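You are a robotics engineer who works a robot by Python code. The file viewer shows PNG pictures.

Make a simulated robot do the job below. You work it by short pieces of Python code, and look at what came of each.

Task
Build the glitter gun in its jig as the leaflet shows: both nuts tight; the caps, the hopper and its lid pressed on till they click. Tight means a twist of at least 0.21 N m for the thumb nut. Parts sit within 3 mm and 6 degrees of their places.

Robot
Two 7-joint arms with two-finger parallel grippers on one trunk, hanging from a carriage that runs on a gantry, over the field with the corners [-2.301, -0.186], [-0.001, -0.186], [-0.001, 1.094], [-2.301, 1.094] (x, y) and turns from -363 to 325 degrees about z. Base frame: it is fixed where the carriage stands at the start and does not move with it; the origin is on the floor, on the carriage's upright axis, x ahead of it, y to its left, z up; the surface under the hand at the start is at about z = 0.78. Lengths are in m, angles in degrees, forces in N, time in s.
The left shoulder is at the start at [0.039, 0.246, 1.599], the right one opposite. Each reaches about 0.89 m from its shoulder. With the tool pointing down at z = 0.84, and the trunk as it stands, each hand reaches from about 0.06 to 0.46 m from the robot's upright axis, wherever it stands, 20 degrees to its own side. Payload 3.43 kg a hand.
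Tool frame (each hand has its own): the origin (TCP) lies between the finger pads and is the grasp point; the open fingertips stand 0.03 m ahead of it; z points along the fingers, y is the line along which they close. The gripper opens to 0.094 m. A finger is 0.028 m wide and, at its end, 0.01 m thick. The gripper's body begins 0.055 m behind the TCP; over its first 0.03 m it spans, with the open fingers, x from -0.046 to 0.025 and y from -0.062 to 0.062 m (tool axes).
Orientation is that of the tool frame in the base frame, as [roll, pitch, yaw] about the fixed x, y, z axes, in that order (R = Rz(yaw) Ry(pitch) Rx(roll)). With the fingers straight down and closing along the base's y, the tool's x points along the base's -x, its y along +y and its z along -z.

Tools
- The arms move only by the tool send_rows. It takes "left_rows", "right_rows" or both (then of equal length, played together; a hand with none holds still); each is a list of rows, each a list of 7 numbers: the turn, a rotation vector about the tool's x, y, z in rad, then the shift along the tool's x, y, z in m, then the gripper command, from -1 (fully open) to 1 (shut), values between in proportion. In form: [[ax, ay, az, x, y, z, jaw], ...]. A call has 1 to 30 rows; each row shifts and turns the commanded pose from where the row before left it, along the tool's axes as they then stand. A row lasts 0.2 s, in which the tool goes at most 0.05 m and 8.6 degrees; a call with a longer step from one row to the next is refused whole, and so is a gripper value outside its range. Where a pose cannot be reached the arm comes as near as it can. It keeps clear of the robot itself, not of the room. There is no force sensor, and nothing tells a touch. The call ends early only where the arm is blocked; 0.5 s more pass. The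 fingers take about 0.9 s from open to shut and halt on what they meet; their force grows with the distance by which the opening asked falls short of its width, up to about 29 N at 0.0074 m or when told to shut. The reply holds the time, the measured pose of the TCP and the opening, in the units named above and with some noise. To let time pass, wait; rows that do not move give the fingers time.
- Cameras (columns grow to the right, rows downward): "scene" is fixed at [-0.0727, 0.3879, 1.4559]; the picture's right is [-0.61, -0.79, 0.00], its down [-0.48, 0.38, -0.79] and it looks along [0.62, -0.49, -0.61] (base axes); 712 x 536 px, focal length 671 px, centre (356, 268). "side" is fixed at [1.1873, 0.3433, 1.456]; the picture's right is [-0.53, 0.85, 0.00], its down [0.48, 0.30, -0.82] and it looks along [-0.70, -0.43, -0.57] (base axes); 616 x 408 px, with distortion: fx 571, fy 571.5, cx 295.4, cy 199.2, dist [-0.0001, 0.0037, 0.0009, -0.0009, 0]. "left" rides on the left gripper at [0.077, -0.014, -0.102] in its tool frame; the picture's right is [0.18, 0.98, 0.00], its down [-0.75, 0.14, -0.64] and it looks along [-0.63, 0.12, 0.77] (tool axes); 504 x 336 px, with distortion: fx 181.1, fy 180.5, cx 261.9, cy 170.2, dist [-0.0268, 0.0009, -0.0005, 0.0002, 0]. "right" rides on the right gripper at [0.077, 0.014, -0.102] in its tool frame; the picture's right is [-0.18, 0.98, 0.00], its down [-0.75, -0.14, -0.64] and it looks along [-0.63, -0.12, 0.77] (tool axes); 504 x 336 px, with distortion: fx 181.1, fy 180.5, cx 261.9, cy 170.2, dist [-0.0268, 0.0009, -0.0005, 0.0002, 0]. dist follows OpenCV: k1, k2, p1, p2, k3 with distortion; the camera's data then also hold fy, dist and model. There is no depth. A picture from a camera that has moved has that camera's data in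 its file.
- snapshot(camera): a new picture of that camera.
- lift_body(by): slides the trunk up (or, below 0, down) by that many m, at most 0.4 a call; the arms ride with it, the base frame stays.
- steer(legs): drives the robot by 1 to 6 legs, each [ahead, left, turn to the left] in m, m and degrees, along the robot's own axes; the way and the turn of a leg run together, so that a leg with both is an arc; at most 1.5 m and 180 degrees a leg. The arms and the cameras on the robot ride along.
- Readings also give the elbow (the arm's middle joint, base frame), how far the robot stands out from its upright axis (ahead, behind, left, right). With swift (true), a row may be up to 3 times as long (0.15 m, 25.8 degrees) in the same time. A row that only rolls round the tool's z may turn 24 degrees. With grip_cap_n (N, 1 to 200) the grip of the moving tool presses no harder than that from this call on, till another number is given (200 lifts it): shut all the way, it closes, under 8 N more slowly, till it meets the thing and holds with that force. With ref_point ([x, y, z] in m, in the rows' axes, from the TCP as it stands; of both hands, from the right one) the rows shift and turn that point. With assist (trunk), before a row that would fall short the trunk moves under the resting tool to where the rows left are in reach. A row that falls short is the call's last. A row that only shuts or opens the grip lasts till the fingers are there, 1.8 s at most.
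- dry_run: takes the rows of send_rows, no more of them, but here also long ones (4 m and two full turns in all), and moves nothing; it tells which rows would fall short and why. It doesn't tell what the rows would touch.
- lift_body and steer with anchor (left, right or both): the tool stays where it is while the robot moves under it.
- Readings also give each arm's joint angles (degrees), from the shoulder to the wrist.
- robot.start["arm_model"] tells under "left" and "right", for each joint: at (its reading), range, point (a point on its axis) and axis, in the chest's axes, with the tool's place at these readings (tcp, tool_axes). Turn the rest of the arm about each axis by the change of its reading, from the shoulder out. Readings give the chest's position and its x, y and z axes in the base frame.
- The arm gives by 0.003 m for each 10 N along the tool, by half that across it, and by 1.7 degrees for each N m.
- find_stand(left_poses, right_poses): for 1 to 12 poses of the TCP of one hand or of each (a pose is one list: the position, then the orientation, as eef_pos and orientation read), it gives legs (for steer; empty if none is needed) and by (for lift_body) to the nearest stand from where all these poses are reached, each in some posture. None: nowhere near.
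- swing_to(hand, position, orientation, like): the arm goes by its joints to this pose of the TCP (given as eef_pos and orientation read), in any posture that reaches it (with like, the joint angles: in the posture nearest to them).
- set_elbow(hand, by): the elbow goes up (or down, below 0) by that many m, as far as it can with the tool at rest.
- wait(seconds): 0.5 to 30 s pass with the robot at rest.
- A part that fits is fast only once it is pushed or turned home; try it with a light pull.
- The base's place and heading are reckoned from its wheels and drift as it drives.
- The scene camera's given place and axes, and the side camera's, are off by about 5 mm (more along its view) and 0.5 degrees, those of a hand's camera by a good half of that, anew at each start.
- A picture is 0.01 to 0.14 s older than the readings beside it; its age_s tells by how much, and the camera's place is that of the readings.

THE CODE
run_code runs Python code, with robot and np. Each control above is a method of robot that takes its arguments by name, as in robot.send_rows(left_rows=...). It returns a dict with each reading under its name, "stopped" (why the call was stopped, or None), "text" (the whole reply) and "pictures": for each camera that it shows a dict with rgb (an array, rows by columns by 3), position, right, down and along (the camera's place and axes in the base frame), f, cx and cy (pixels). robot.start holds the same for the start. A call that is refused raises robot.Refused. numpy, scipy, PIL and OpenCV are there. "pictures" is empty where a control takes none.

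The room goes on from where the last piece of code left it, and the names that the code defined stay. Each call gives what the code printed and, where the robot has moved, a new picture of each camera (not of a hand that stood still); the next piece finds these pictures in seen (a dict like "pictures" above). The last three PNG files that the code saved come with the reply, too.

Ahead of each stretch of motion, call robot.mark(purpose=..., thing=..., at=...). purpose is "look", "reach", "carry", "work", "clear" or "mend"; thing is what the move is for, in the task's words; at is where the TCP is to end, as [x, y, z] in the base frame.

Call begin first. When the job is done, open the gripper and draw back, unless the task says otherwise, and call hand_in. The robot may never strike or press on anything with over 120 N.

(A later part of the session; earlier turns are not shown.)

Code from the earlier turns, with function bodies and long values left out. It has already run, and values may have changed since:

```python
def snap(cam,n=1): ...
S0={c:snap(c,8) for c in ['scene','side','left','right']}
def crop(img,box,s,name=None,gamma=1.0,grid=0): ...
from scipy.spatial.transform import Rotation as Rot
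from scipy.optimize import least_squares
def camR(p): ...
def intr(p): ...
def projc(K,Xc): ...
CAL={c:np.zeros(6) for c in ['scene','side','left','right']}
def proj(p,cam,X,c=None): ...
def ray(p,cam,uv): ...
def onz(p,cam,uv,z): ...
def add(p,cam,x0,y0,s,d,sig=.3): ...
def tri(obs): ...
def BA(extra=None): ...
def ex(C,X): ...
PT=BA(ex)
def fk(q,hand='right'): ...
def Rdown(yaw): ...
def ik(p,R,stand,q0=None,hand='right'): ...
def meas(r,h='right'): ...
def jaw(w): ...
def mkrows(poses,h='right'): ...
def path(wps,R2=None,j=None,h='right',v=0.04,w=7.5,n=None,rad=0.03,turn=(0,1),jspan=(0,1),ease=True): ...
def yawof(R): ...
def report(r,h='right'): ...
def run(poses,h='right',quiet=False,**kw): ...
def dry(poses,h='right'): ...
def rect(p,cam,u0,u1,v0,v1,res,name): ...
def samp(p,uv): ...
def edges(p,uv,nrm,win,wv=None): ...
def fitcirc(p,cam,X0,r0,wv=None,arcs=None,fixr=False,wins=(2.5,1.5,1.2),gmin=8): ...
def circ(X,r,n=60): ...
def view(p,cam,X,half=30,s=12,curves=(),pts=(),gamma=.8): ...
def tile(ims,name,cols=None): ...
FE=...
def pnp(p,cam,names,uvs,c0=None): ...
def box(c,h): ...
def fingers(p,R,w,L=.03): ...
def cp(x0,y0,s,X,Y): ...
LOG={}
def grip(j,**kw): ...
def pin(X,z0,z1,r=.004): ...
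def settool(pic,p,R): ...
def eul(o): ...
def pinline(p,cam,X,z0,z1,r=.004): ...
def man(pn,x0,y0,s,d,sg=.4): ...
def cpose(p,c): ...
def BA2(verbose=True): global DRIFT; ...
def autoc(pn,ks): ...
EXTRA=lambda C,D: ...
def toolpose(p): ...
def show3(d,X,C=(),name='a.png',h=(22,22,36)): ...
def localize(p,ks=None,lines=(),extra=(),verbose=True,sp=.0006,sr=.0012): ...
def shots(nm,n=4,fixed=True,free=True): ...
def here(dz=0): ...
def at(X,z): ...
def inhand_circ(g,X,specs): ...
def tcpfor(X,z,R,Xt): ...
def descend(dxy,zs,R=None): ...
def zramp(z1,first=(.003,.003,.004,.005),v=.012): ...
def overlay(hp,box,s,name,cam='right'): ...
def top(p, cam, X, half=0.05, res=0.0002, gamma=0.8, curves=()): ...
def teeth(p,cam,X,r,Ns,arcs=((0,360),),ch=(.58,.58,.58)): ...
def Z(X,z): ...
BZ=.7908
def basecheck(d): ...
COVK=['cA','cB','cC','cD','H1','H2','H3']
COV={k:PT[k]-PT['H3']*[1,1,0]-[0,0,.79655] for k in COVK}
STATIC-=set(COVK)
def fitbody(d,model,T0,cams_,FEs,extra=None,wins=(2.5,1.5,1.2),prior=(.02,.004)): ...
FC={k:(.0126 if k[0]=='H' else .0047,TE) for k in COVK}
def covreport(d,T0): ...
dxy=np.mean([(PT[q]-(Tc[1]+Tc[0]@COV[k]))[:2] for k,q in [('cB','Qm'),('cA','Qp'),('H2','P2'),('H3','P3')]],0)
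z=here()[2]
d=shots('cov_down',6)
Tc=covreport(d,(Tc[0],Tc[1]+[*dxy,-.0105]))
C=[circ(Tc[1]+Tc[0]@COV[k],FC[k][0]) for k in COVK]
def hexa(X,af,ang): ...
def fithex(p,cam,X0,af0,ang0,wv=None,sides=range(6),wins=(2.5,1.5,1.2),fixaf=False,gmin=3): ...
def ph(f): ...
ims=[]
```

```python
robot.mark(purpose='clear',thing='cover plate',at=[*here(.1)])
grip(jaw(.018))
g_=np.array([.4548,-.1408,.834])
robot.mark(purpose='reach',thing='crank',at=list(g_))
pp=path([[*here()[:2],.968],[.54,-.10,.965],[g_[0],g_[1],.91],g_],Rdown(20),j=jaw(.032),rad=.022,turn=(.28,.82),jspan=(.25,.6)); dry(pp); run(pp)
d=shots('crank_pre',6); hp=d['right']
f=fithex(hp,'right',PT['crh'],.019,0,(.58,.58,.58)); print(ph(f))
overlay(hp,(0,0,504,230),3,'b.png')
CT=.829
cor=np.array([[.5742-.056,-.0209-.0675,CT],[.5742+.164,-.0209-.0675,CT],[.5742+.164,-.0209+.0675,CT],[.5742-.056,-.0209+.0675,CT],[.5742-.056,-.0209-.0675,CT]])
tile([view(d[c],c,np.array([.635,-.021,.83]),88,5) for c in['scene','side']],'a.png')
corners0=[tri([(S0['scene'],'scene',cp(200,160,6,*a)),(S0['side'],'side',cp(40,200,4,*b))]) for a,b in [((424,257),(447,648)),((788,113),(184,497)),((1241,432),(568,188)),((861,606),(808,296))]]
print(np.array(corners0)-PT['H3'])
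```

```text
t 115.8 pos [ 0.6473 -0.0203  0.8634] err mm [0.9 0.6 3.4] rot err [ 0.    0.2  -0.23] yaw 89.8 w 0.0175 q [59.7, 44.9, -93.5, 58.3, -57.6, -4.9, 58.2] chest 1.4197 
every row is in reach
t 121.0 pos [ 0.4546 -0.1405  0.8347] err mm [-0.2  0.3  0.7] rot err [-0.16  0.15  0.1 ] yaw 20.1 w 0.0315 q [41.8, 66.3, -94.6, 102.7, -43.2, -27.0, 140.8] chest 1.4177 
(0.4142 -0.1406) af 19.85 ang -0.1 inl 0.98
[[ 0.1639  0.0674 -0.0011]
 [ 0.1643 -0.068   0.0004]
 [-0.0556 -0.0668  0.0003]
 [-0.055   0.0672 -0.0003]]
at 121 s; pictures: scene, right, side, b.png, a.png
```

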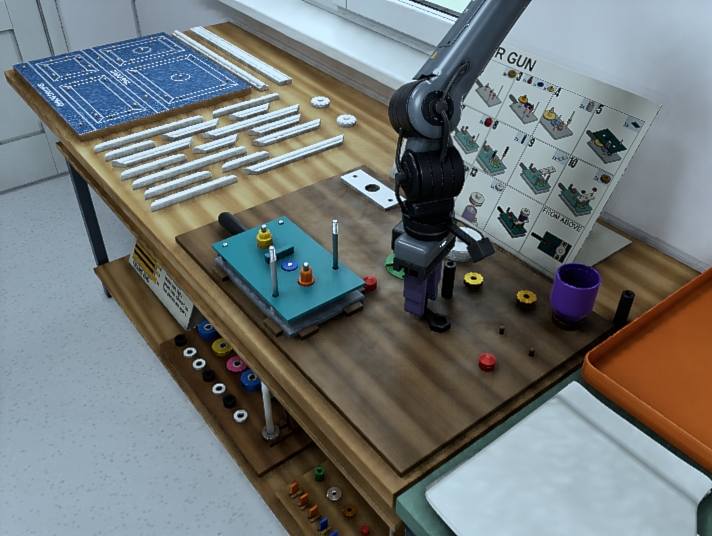

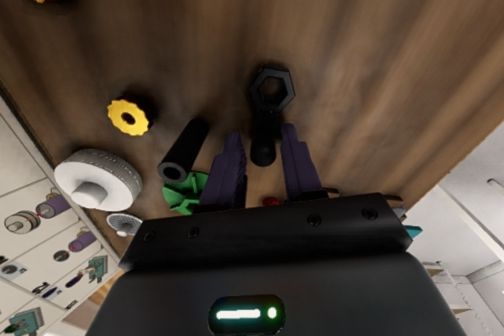

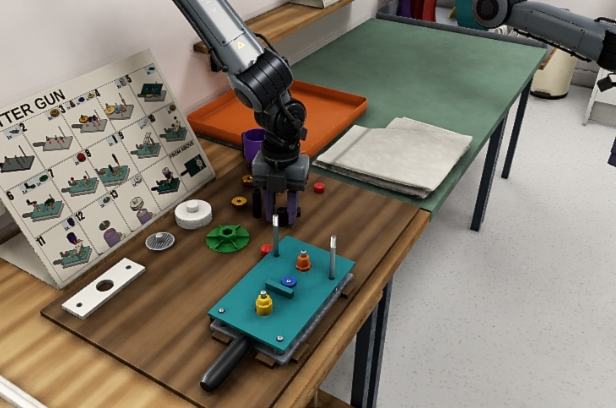

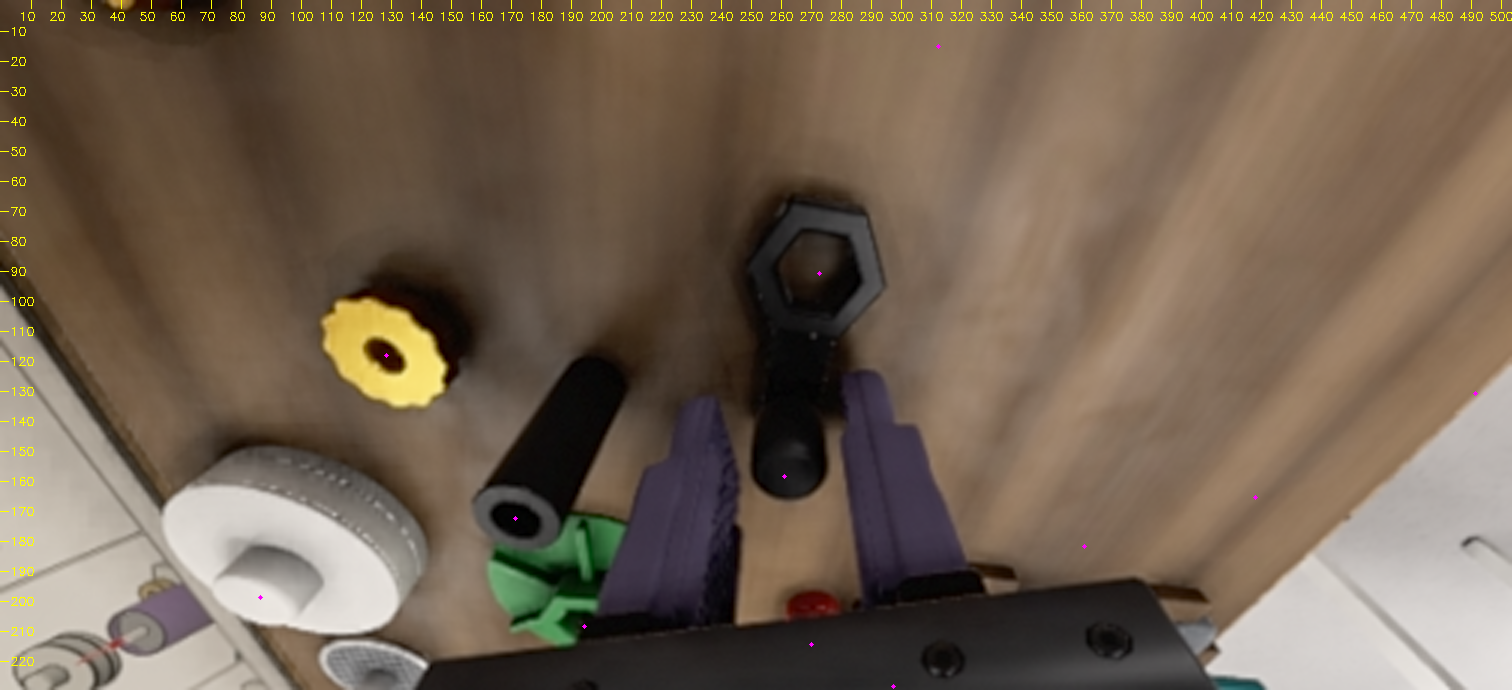

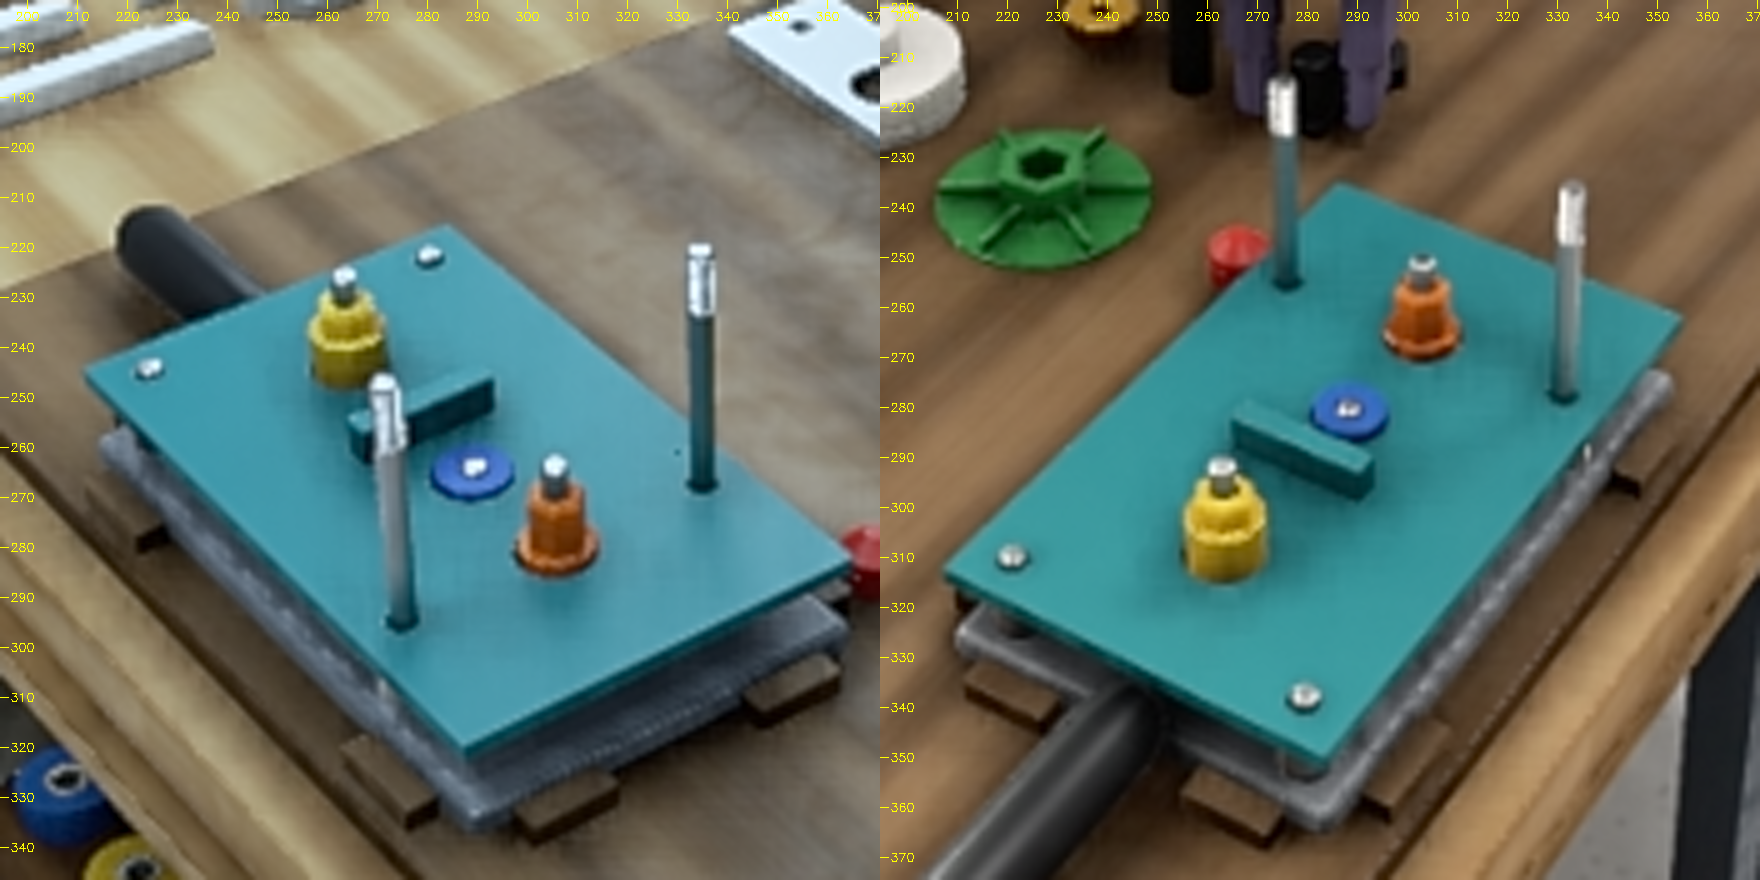

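```python
def lineobs(p,cam,A,B,out,wv,win=2.,n=14,gmin=8,lo=.08):
    s=np.linspace(lo,1-lo,n)[:,None]; P=A+(B-A)*s
    R,t=cpose(p,CAL[cam]); Xc=(P-t)@R; vis=(Xc[:,2]>.03)&(np.hypot(Xc[:,0],Xc[:,1])<1.75*Xc[:,2])
    uv=proj(p,cam,P); tt=proj(p,cam,P+1e-4*(B-A))-uv; nn=np.c_[tt[:,1],-tt[:,0]]; nn/=np.linalg.norm(nn,axis=1)[:,None]
    nn*=np.sign(((proj(p,cam,P+1e-4*np.array(out))-uv)*nn).sum(1))[:,None]
    uv=np.where(vis[:,None],uv,-10)
    e,g,ok=edges(p,uv,nn,win,wv); ok&=(g>gmin)&vis
    if cam=='right': ok&=uv[:,1]<200
    return s[ok,0],e[ok],nn[ok]
TEAL=np.array([.55,-.6,-.55])
def rectsides(b):
    x0,x1,y0,y1=b
    return [((x0,y0,0),(x1,y0,0),(0,-1,0)),((x1,y0,0),(x1,y1,0),(1,0,0)),((x1,y1,0),(x0,y1,0),(0,1,0)),((x0,y1,0),(x0,y0,0),(-1,0,0))]
def fitrect(pics,b,T0,wv,freeb=False,prior=(.02,.004),wins=(2.5,1.3)):
    R0,t0=T0; x=np.zeros(6); b=np.array(b,float)
    def un(x): return Rot.from_rotvec(x[:3]).as_matrix()@R0,t0+x[3:6],(x[6:] if freeb else b)
    x=np.r_[x,b] if freeb else x
    for win in wins:
        R,t,bb=un(x); ob=[]
        for p,cam in pics:
            for i,(A,B,o) in enumerate(rectsides(bb)):
                s,e,nn=lineobs(p,cam,t+R@A,t+R@B,R@o,wv,win)
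                if len(s): ob.append((p,cam,i,s,e,nn))
        def fn(x):
            R,t,bb=un(x); S=rectsides(bb); r=[]
            for p,cam,i,s,e,nn in ob:
                A,B=np.array(S[i][0]),np.array(S[i][1]); r.append(((proj(p,cam,t+(A+(B-A)*s[:,None])@R.T)-e)*nn).sum(1)/.25)
            return np.concatenate(r+[x[:3]/prior[0],x[3:6]/prior[1]])
        s_=least_squares(fn,x,loss='cauchy',x_scale=.001); x=s_.x
    R,t,bb=un(x); print('rect n',len(s_.fun)-6,'med res %.2f'%np.median(abs(s_.fun)),'t',t,'rot',np.degrees(Rot.from_matrix(R).as_rotvec()).round(2),bb)
    return R,t,bb
_,_,CB=fitrect([(S0['scene'],'scene'),(S0['side'],'side')]+[(LOG[k]['right'],'right') for k in['wa2_over','wh1_over','org_over','cov_pre']],(-.0553,.1641,-.0673,.0673),(Rot.from_euler('z',-.1,degrees=True).as_matrix(),PT['H3'].copy()),TEAL,True,(1e-5,1e-6))
Rc,tc,_=fitrect([(d['scene'],'scene'),(d['side'],'side')],CB,(np.eye(3),np.array([.5743,-.0209,.829])),TEAL)
```

```text
rect n 293 med res 0.40 t [ 0.6695 -0.1859  0.7965] rot [-0.  -0.  -0.1] [-0.055   0.1652 -0.068   0.0683]
rect n 110 med res 0.28 t [ 0.5743 -0.0211  0.8287] rot [ 0.02  0.03 -0.19] [-0.055   0.1652 -0.068   0.0683]
at 121 s; pictures: none, as the robot has not moved
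```

```python
CEDGE=[(tc+Rc@A,tc+Rc@B,Rc@o,TEAL) for A,B,o in rectsides(CB)]
FE.update(blk1=(.0047,(.58,.58,.58)),nut1=(.0042,(.7,.7,.1)),nut2=(.0042,(.7,.7,.1)))
PT['bluehub']=np.array([*PT['P2'][:2],.8322])
STATIC|={'blk1'}
def localize(p,ks=None,lines=(),extra=(),verbose=True,sp=.0015,sr=.0015,EDG=None):
    p['nu']=np.zeros(6); EDG=CEDGE if EDG is None else EDG
    for it in range(3):
        ob=[]
        for k in (STATIC if ks is None else ks):
            R,t=cpose(p,CAL['right']); Xc=(PT[k]-t)@R
            if Xc[2]<.04 or np.hypot(*Xc[:2])/Xc[2]>1.7: continue
            r0,wv=FE[k]; f=fitcirc(p,'right',PT[k],r0,wv,wins=(2.5,1.5,1.2) if it==0 else (1.3,1.2),gmin=10)
            if f and f['inl']>.8 and abs(f['r']-r0)<.0009 and f['uv'][1]<225: ob.append((k,f['uv'],.15 if k[0]=='b' and len(k)==2 else .3))
        ln=[(k,pinline(p,'right',PT[k],z0,z1,.0039)) for k,z0,z1 in lines]
        eo=[]
        for A,B,o,wv in EDG:
            s,e,nn=lineobs(p,'right',A,B,o,wv,(3,1.6,1.2)[it],n=20,gmin=12)
            if len(s): eo.append((A+(B-A)*s[:,None],e,nn))
        def fn(n):
            p['nu']=n
            r=[(proj(p,'right',PT[k])[0]-uv)/s for k,uv,s in ob]+[[(proj(p,'right',[*PT[k][:2],l['z']])[0]-l['uv'])@l['n']/.15] for k,l in ln]+[(proj(p,'right',X)[0]-uv)/s for X,uv,s in extra]
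            r+=[((proj(p,'right',P)-e)*nn).sum(1)/.4 for P,e,nn in eo]
            return np.concatenate(r+[n[:3]/sr,n[3:]/sp])
        s=least_squares(fn,p['nu'],loss='cauchy',x_scale=.001); fn(s.x)
    p['ob']=ob;p['ln']=ln
    if verbose: print('loc',[k for k,_,_ in ob],'edges',[len(e) for _,e,_ in eo],'res %.2f'%(np.median(abs(s.fun[:-6])) if len(s.fun)>6 else 0),'nu deg',np.degrees(s.x[:3]).round(2),'mm',(s.x[3:]*1e3).round(2),'tcp',toolpose(p)[0],'sd',(np.sqrt(np.diag(np.linalg.inv(s.jac.T@s.jac)))[3:]*1e3).round(2))
    return toolpose(p)
f=fithex(hp,'right',PT['crh'],.0195,0,(.58,.58,.58))
tp,tR=localize(hp,extra=[(np.array([.4139,-.1405,.8016]),proj(hp,'right',f['X'])[0],.4)],EDG=[])
grip(1.,grip_cap_n=25)
d=shots('crank_grip',6,fixed=False); g=d['right']; settool(g,*toolpose(hp)); g['nu']=np.zeros(6)
f=fithex(g,'right',PT['crh'],.0195,0,(.58,.58,.58)); print(ph(f))
Xt=tR.T@(f['X']-tp); A0=f['ang']-yawof(tR); print(Xt,A0)
R=Rdown(0-A0); HC=.8016-BZ; e=tcpfor(PT['P1'],.8595+HC+Xt[2],R,Xt)
robot.mark(purpose='carry',thing='crank',at=[e[0],e[1],.887])
pp=path([[*here()[:2],.905],[.53,-.10,.972],[.62,-.06,.972],[e[0],e[1],.95],e],R,rad=.025,turn=(.2,.7)); dry(pp); run(pp)
d=shots('crank_over',6); hp=d['right']
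tp,tR=localize(hp); W=tp+tR@Xt; print('part',W,'pin',PT['P1'],(PT['P1']-W)*1e3)
f=fithex(hp,'right',W,.0195,0,(-.3,-.3,0)); 
overlay(hp,(40,0,420,220),4,'b.png')
C=[hexa(W,.0195,A0+yawof(tR)),hexa(W,.0285,A0+yawof(tR)),hexa(W-[0,0,HC],.0285,A0+yawof(tR))]+pin(PT['P1'],.8551,.8635,.0039)
show3(d,W-[0,0,.006],C,h=(20,20,29))
tile([top(hp,'right',Z(PT['P1'],.8551),.02,.00007,gamma=.7),top(hp,'right',Z(PT['P3'],.851),.02,.00007,gamma=.7)],'c.png')
```

```text
loc ['blk1', 'nut1'] edges [] res 0.25 nu deg [ 0.02 -0.01  0.01] mm [-0.12  0.06 -0.33] tcp [ 0.4546 -0.1407  0.8338] sd [0.27 0.24 0.38]
t 122.1 pos [ 0.4545 -0.1404  0.8346] err mm [-0.3  0.4  0.6] rot err [-0.16  0.15  0.1 ] yaw 20.1 w 0.0183 q [41.7, 66.3, -94.6, 102.7, -43.2, -26.9, 140.8] chest 1.4177 
(0.4141 -0.1408) af 19.77 ang -0.5 inl 1.00
[0.038  0.0139 0.0324] -20.61018080890771
every row is in reach
t 125.7 pos [ 0.7284 -0.0215  0.9031] err mm [-1.1 -0.9  0.4] rot err [-0.04  0.09 -0.11] yaw 20.5 w 0.0183 q [64.7, 35.2, -90.6, 29.1, -64.5, 3.1, 109.7] chest 1.4172 
loc ['b2', 'b1'] edges [8, 14, 11] res 0.28 nu deg [0.08 0.01 0.06] mm [-0.26 -1.24 -0.25] tcp [ 0.7289 -0.0221  0.9025] sd [0.24 0.15 0.25]
part [ 0.6884 -0.0224  0.8702] pin [ 0.689  -0.021   0.8635] [ 0.5927  1.4067 -6.6933]
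at 126 s; pictures: scene, right, side, b.png, a.png, c.png
```

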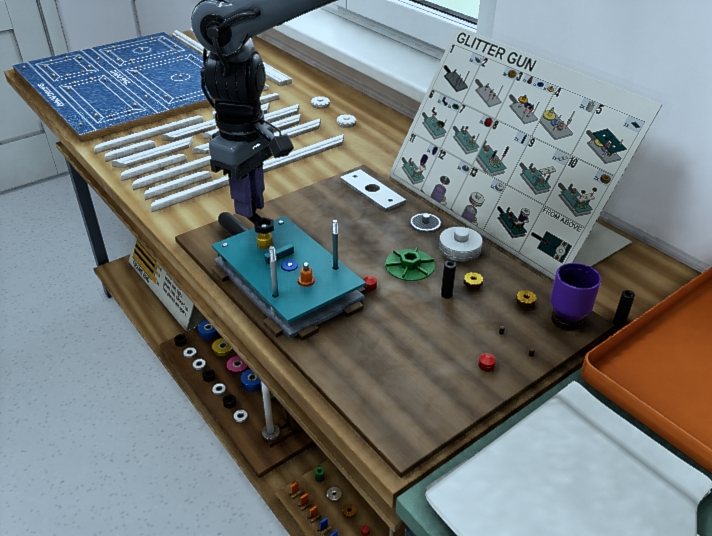

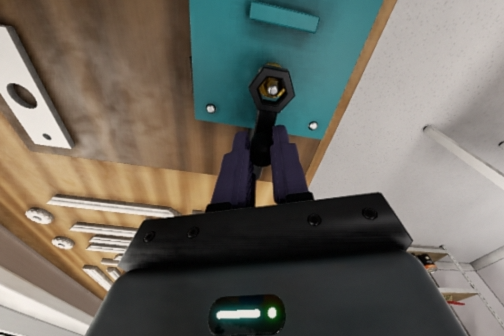

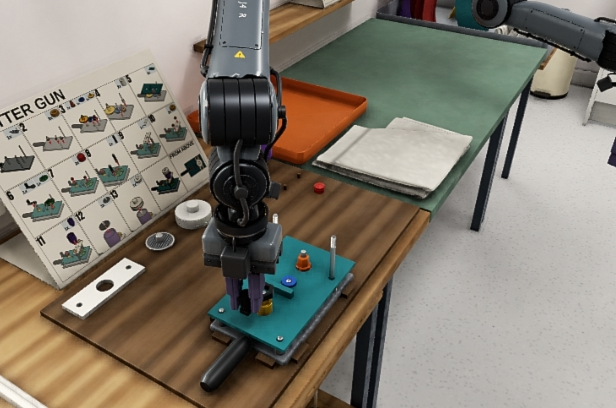

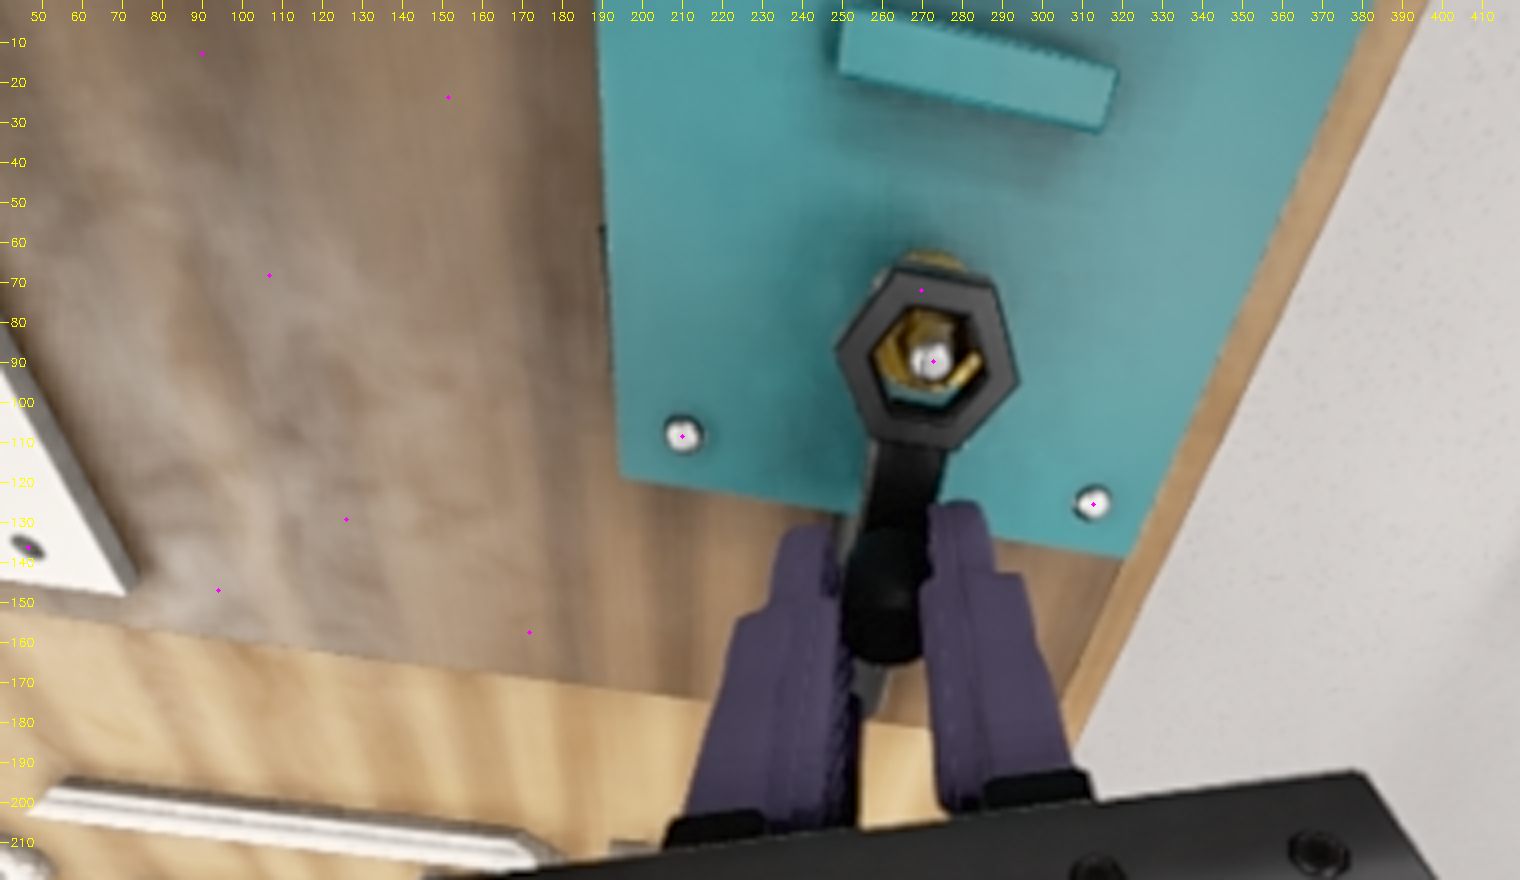

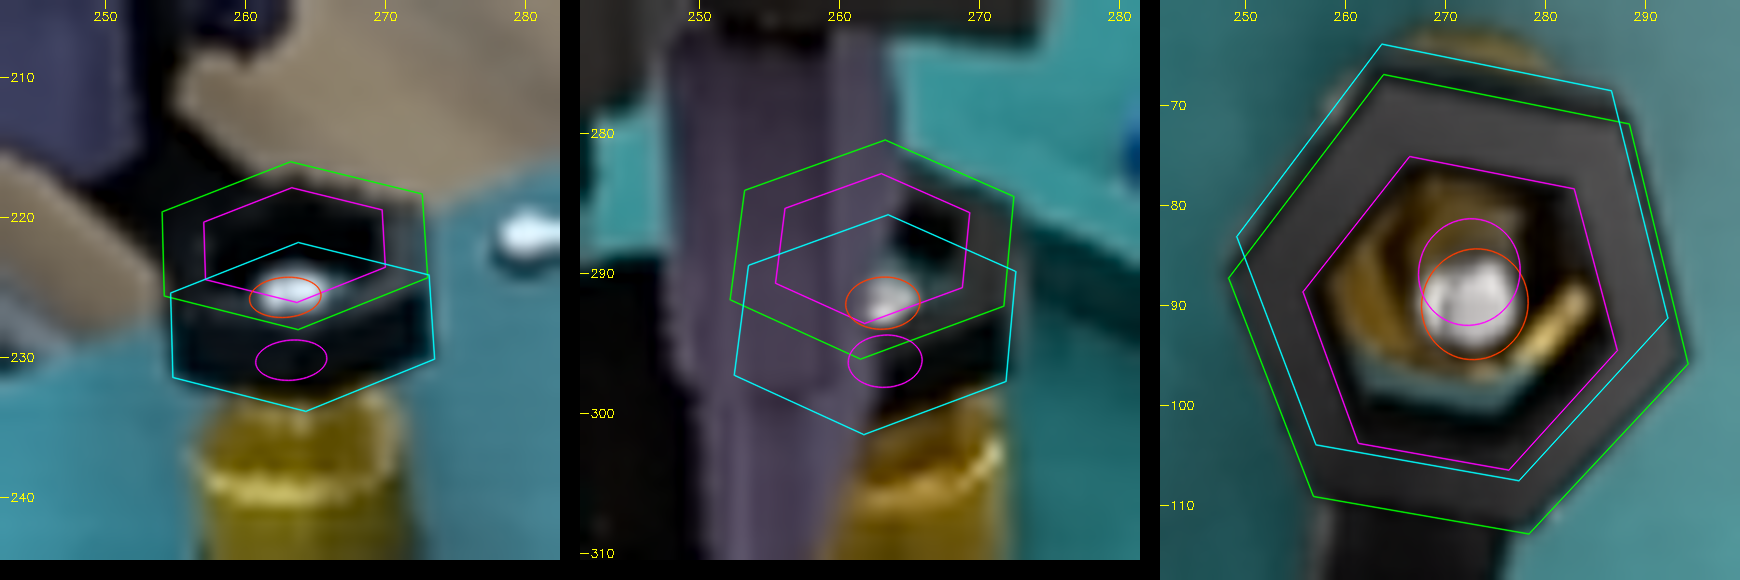

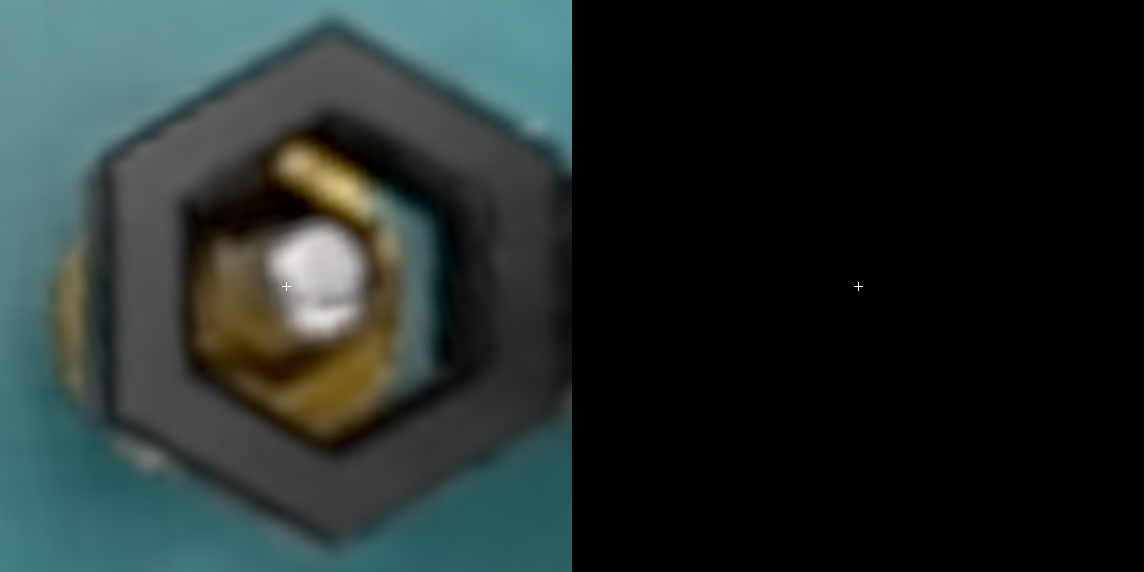

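```python
z=here()[2]
r=run(descend((.0004,.0012),[z-.001,z-.003,z-.005,z-.008,z-.011,z-.014,.8862]))
d=shots('crank_down',6); hp=d['right']
tp,tR=localize(hp); W=tp+tR@Xt; print('part',W,(PT['P1']-W)*1e3)
C=[hexa(W,.0285,A0+yawof(tR))]
show3(d,W-[0,0,.006],C,h=(20,20,29))
```

```text
t 127.3 pos [ 0.7306 -0.0191  0.8881] err mm [0.7 0.3 1.9] rot err [-0.11  0.28 -0.01] yaw 20.6 w 0.0183 q [64.0, 29.2, -94.5, 18.3, -62.9, 8.6, 106.9] chest 1.4172 
loc ['b1'] edges [8, 12, 10] res 0.27 nu deg [0.04 0.02 0.01] mm [-0.18 -0.46  1.24] tcp [ 0.7299 -0.0198  0.8879] sd [0.23 0.13 0.23]
part [ 0.6892 -0.0202  0.8557] [-0.2297 -0.7835  7.7905]
at 127 s; pictures: scene, right, side, a.png
```

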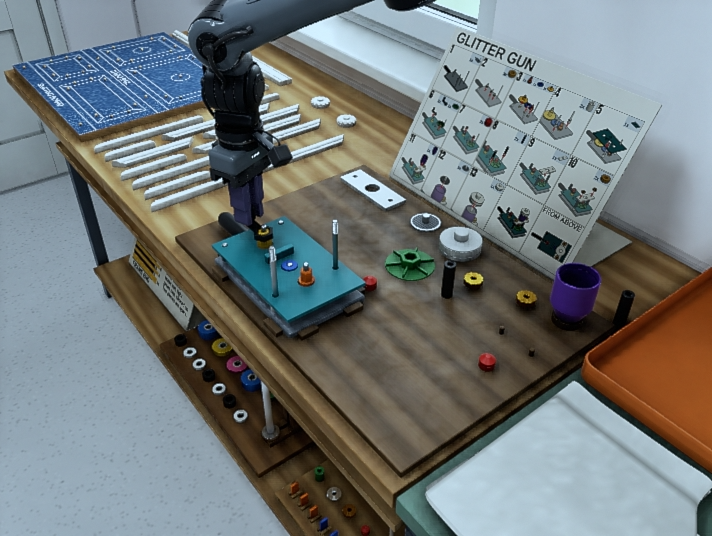

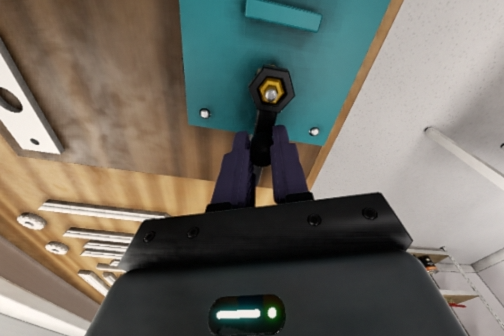

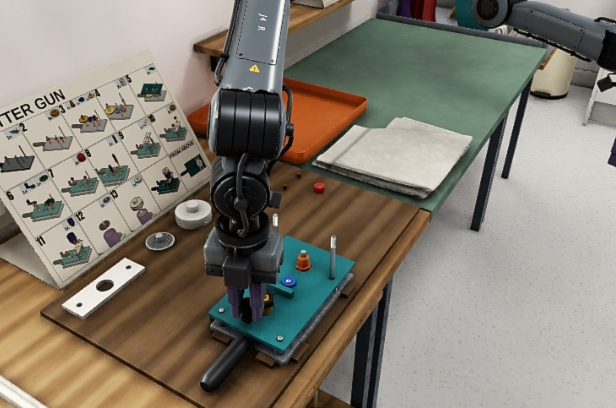

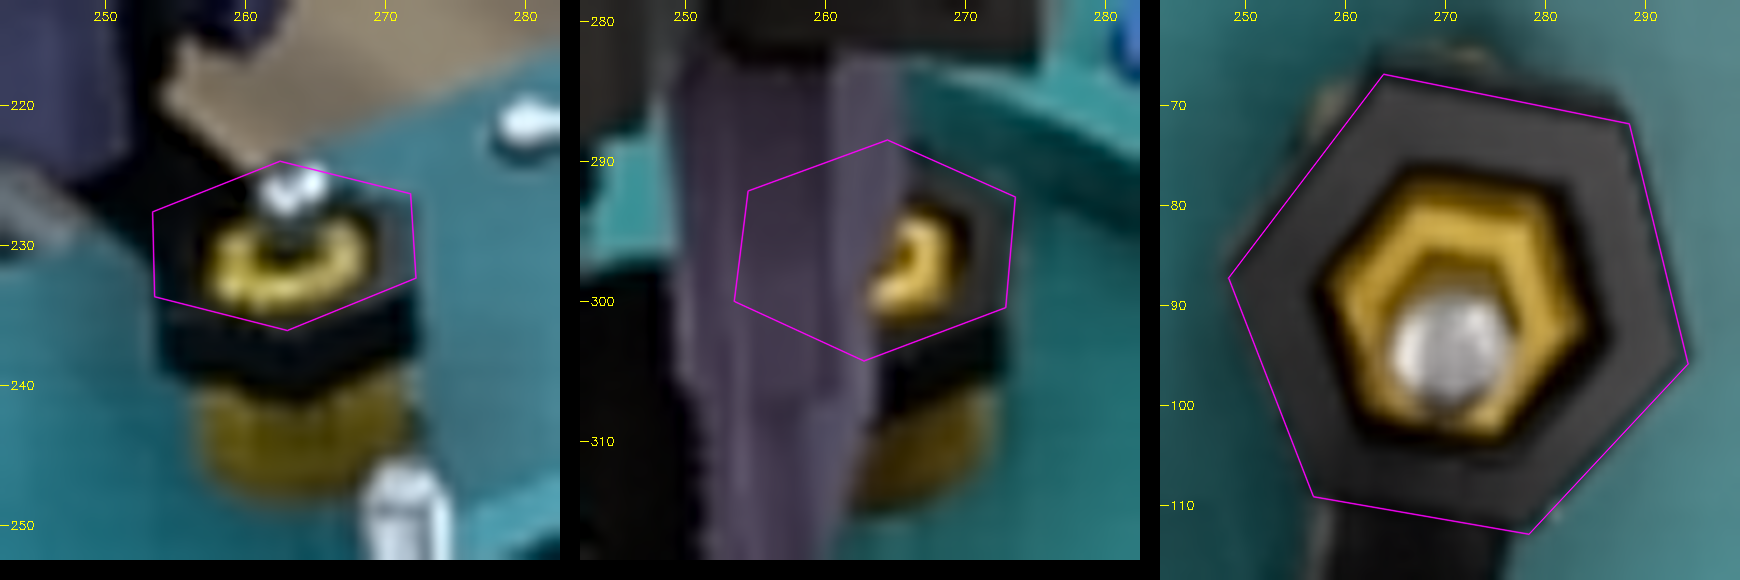

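```python
G0=np.array([.5464,-.2001,.8097])
for cam,uv,a in [('scene',cp(200,160,6,1403,598),241.8),('scene',cp(200,160,6,1118,626),61.8),('side',cp(140,110,5,546,633),121.8),('side',cp(140,110,5,333,635),301.8)]:
    s=least_squares(lambda x:proj(S0[cam],cam,[G0[0]+x[0]*np.cos(np.radians(a)),G0[1]+x[0]*np.sin(np.radians(a)),x[1]])[0]-uv,[.037,.8]); print(s.x)
RIBZ=s.x[1]
for nm in['cov_down']:
    p=LOG[nm]['right']; localize(p); tile([top(p,'right',Z(PT['P3'],.851),.02,.00007,gamma=.7,curves=[hexa(PT['P3'],.0145,-11.3)])],'c.png')
```

```text
[0.0394 0.7981]
[0.0383 0.798 ]
[0.0389 0.7976]
[0.0398 0.7965]
loc [] edges [14, 19, 16] res 0.20 nu deg [ 0.02 -0.   -0.01] mm [ 1.71 -0.5  -0.18] tcp [ 0.6474 -0.0213  0.8602] sd [0.2  0.08 0.09]
at 127 s; pictures: c.png
```

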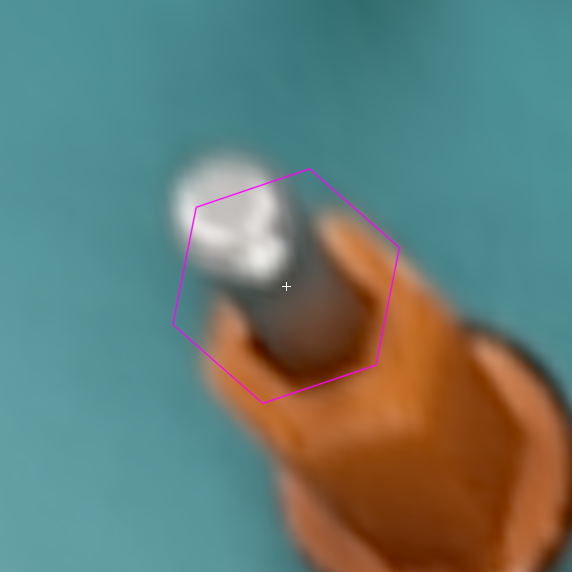

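```python
robot.mark(purpose='clear',thing='crank',at=[*here(.06)])
grip(jaw(.03))
g_=np.array([G0[0],G0[1],.8315])
robot.mark(purpose='reach',thing='green disc',at=list(g_))
pp=path([[*here()[:2],.95],[.66,-.16,.95],[g_[0],g_[1],.90],g_],Rdown(31.8),j=jaw(.042),rad=.025,turn=(.2,.8),jspan=(.2,.6)); dry(pp); run(pp)
d=shots('green_pre',6); hp=d['right']
f=fithex(hp,'right',G0,.0187,1.8,(.3,.9,.3)); print(ph(f))
tp,tR=localize(hp,extra=[(G0,proj(hp,'right',f['X'])[0],.4)]); print(tR.T@(G0-tp))
overlay(hp,(40,0,420,220),4,'b.png')
tile([view(d[c],c,np.array([.70,-.021,.85]),35,10) for c in['scene','side']],'a.png')
```

```text
t 128.3 pos [ 0.7285 -0.0195  0.8879] err mm [-1.4 -0.1  1.7] rot err [-0.13  0.06 -0.01] yaw 20.6 w 0.0297 q [63.9, 28.7, -95.1, 17.4, -62.7, 9.4, 106.9] chest 1.4171 
every row is in reach
t 131.5 pos [ 0.5456 -0.2007  0.8328] err mm [-0.8 -0.6  1.3] rot err [-0.12 -0.19 -0.1 ] yaw 31.7 w 0.0415 q [41.1, 71.2, -92.1, 90.2, -40.6, -14.4, 116.5] chest 1.4186 
(0.5460 -0.2009) af 18.27 ang 1.1 inl 0.88
loc [] edges [1, 11] res 0.23 nu deg [-0.01 -0.    0.01] mm [ 0.27  0.74 -0.62] tcp [ 0.5465 -0.1995  0.8312] sd [0.36 0.4  0.53]
[ 0.0004 -0.0004  0.0215]
at 132 s; pictures: scene, right, side, b.png, a.png
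```

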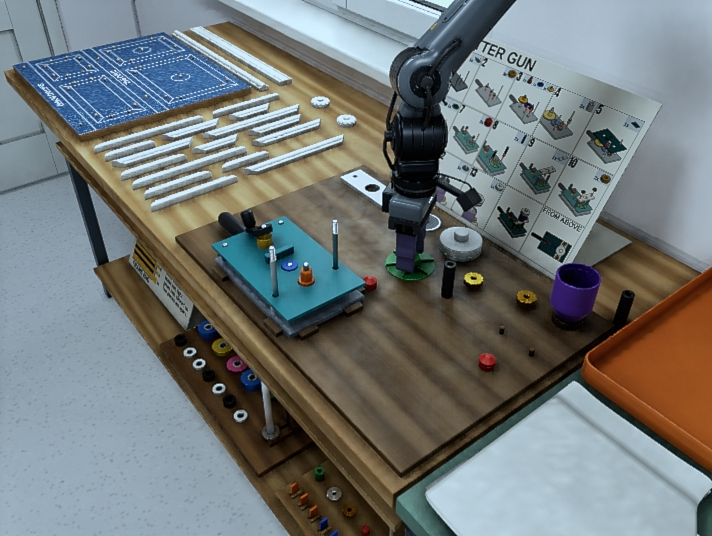

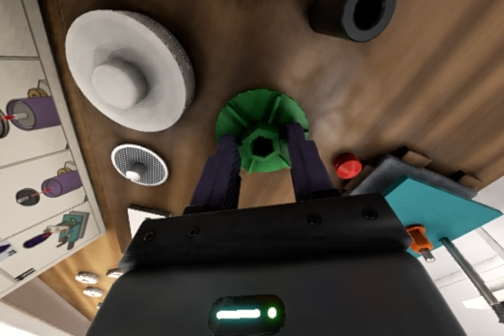

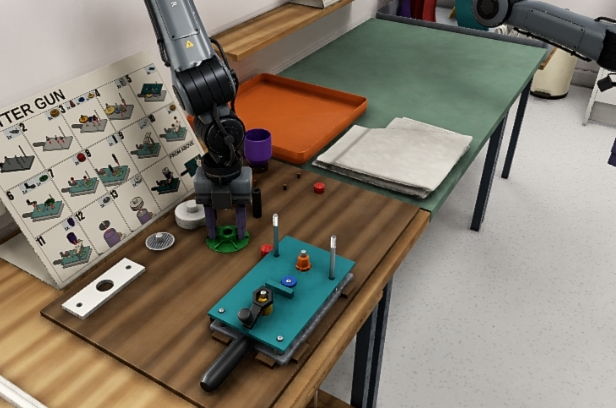

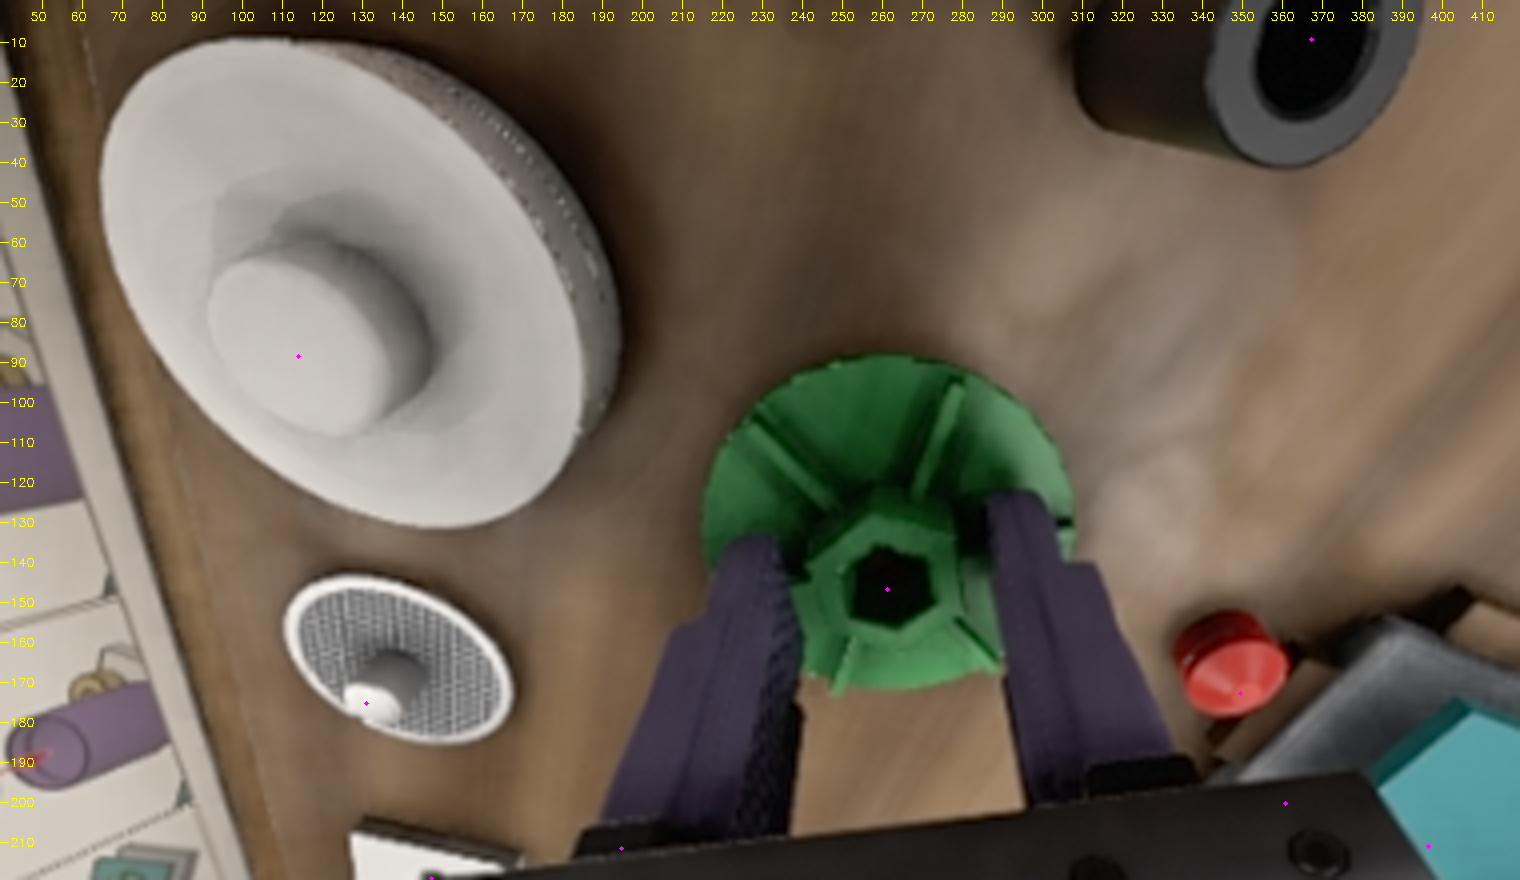

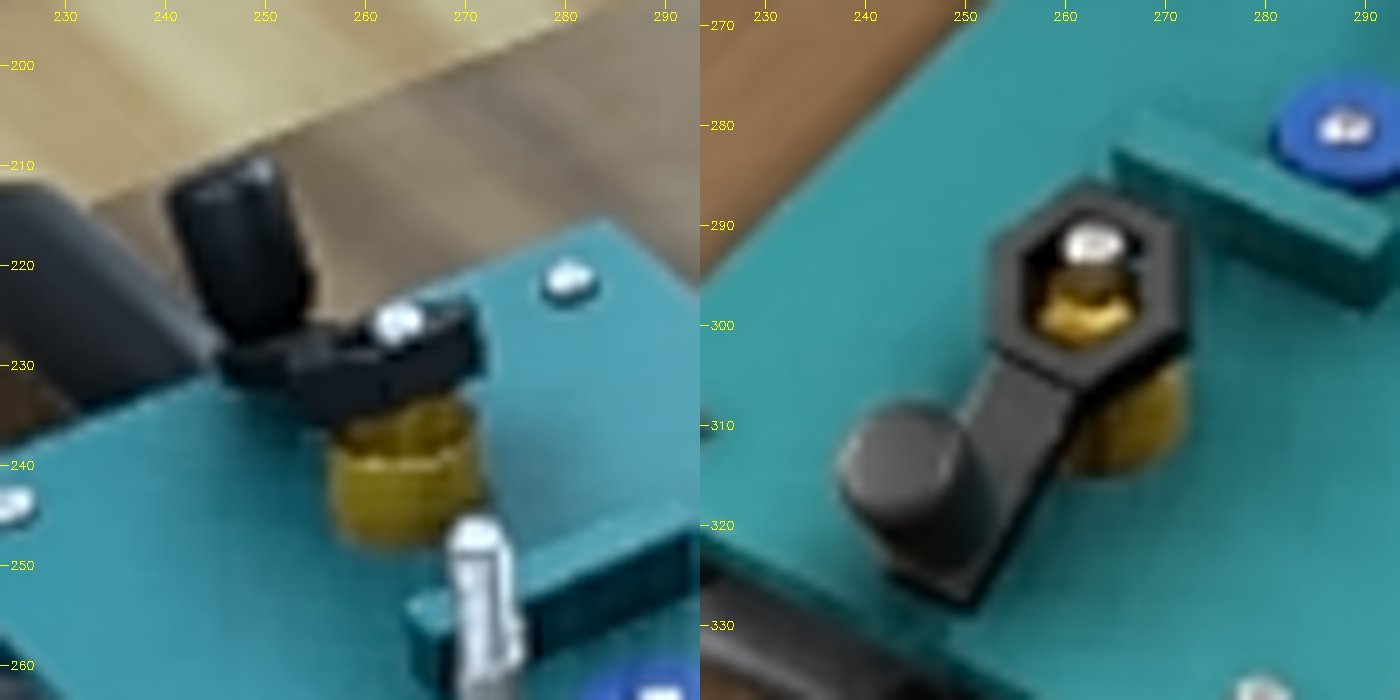

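```python
grip(1.,grip_cap_n=25)
d=shots('green_grip',6,fixed=False); g=d['right']; settool(g,*toolpose(hp)); g['nu']=np.zeros(6)
f=fithex(g,'right',G0,.0187,1.8,(.3,.9,.3)); print(ph(f))
Xt=tR.T@(f['X']-tp); A0=f['ang']-yawof(tR); print(Xt,A0)
R=Rdown(18.7); HG=.8097-.7912; e=tcpfor(PT['P3'],.8565+HG+Xt[2],R,Xt)
robot.mark(purpose='carry',thing='green disc',at=[e[0],e[1],.872])
pp=path([[*here()[:2],.972],[e[0],e[1],.972],e],R,rad=.025,turn=(.25,.7)); dry(pp); run(pp)
d=shots('green_over',6); hp=d['right']
tp,tR=localize(hp,lines=[('Rm',.84,.88),('Rp',.84,.88)]); W=tp+tR@Xt; print('part',W,'pin',PT['P3'],(PT['P3']-W)*1e3)
overlay(hp,(40,0,420,220),4,'b.png')
C=[hexa(W,.0187,A0+yawof(tR)),hexa(W,.0285,A0+yawof(tR)),circ(W-[0,0,HG-.002],.0385)]+pin(PT['P3'],.851,.8602,.0039)
show3(d,W-[0,0,.02],C,h=(32,32,58))
```

```text
t 132.6 pos [ 0.5455 -0.2005  0.8328] err mm [-0.9 -0.4  1.3] rot err [-0.03 -0.14 -0.1 ] yaw 31.7 w 0.0286 q [41.1, 71.2, -92.1, 90.3, -40.6, -14.4, 116.5] chest 1.4186 
(0.5459 -0.1998) af 17.98 ang 2.2 inl 0.90
[0.0007 0.0001 0.0215] -29.5443060851734
every row is in reach
t 135.6 pos [ 0.5747 -0.0219  0.8967] err mm [-0.3 -1.   0.2] rot err [ 0.06  0.13 -0.  ] yaw 18.7 w 0.0288 q [54.8, 53.3, -83.9, 82.0, -64.1, -16.6, 140.4] chest 1.4171 
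loc ['b3', 'b2', 'b1'] edges [15, 7, 17] res 0.24 nu deg [ 0.09 -0.02  0.08] mm [-0.56  0.51  0.06] tcp [ 0.5744 -0.0206  0.8966] sd [0.12 0.16 0.28]
part [ 0.5737 -0.0207  0.8751] pin [ 0.5744 -0.021   0.8602] [  0.6931  -0.3193 -14.9247]
at 136 s; pictures: scene, right, side, b.png, a.png
```

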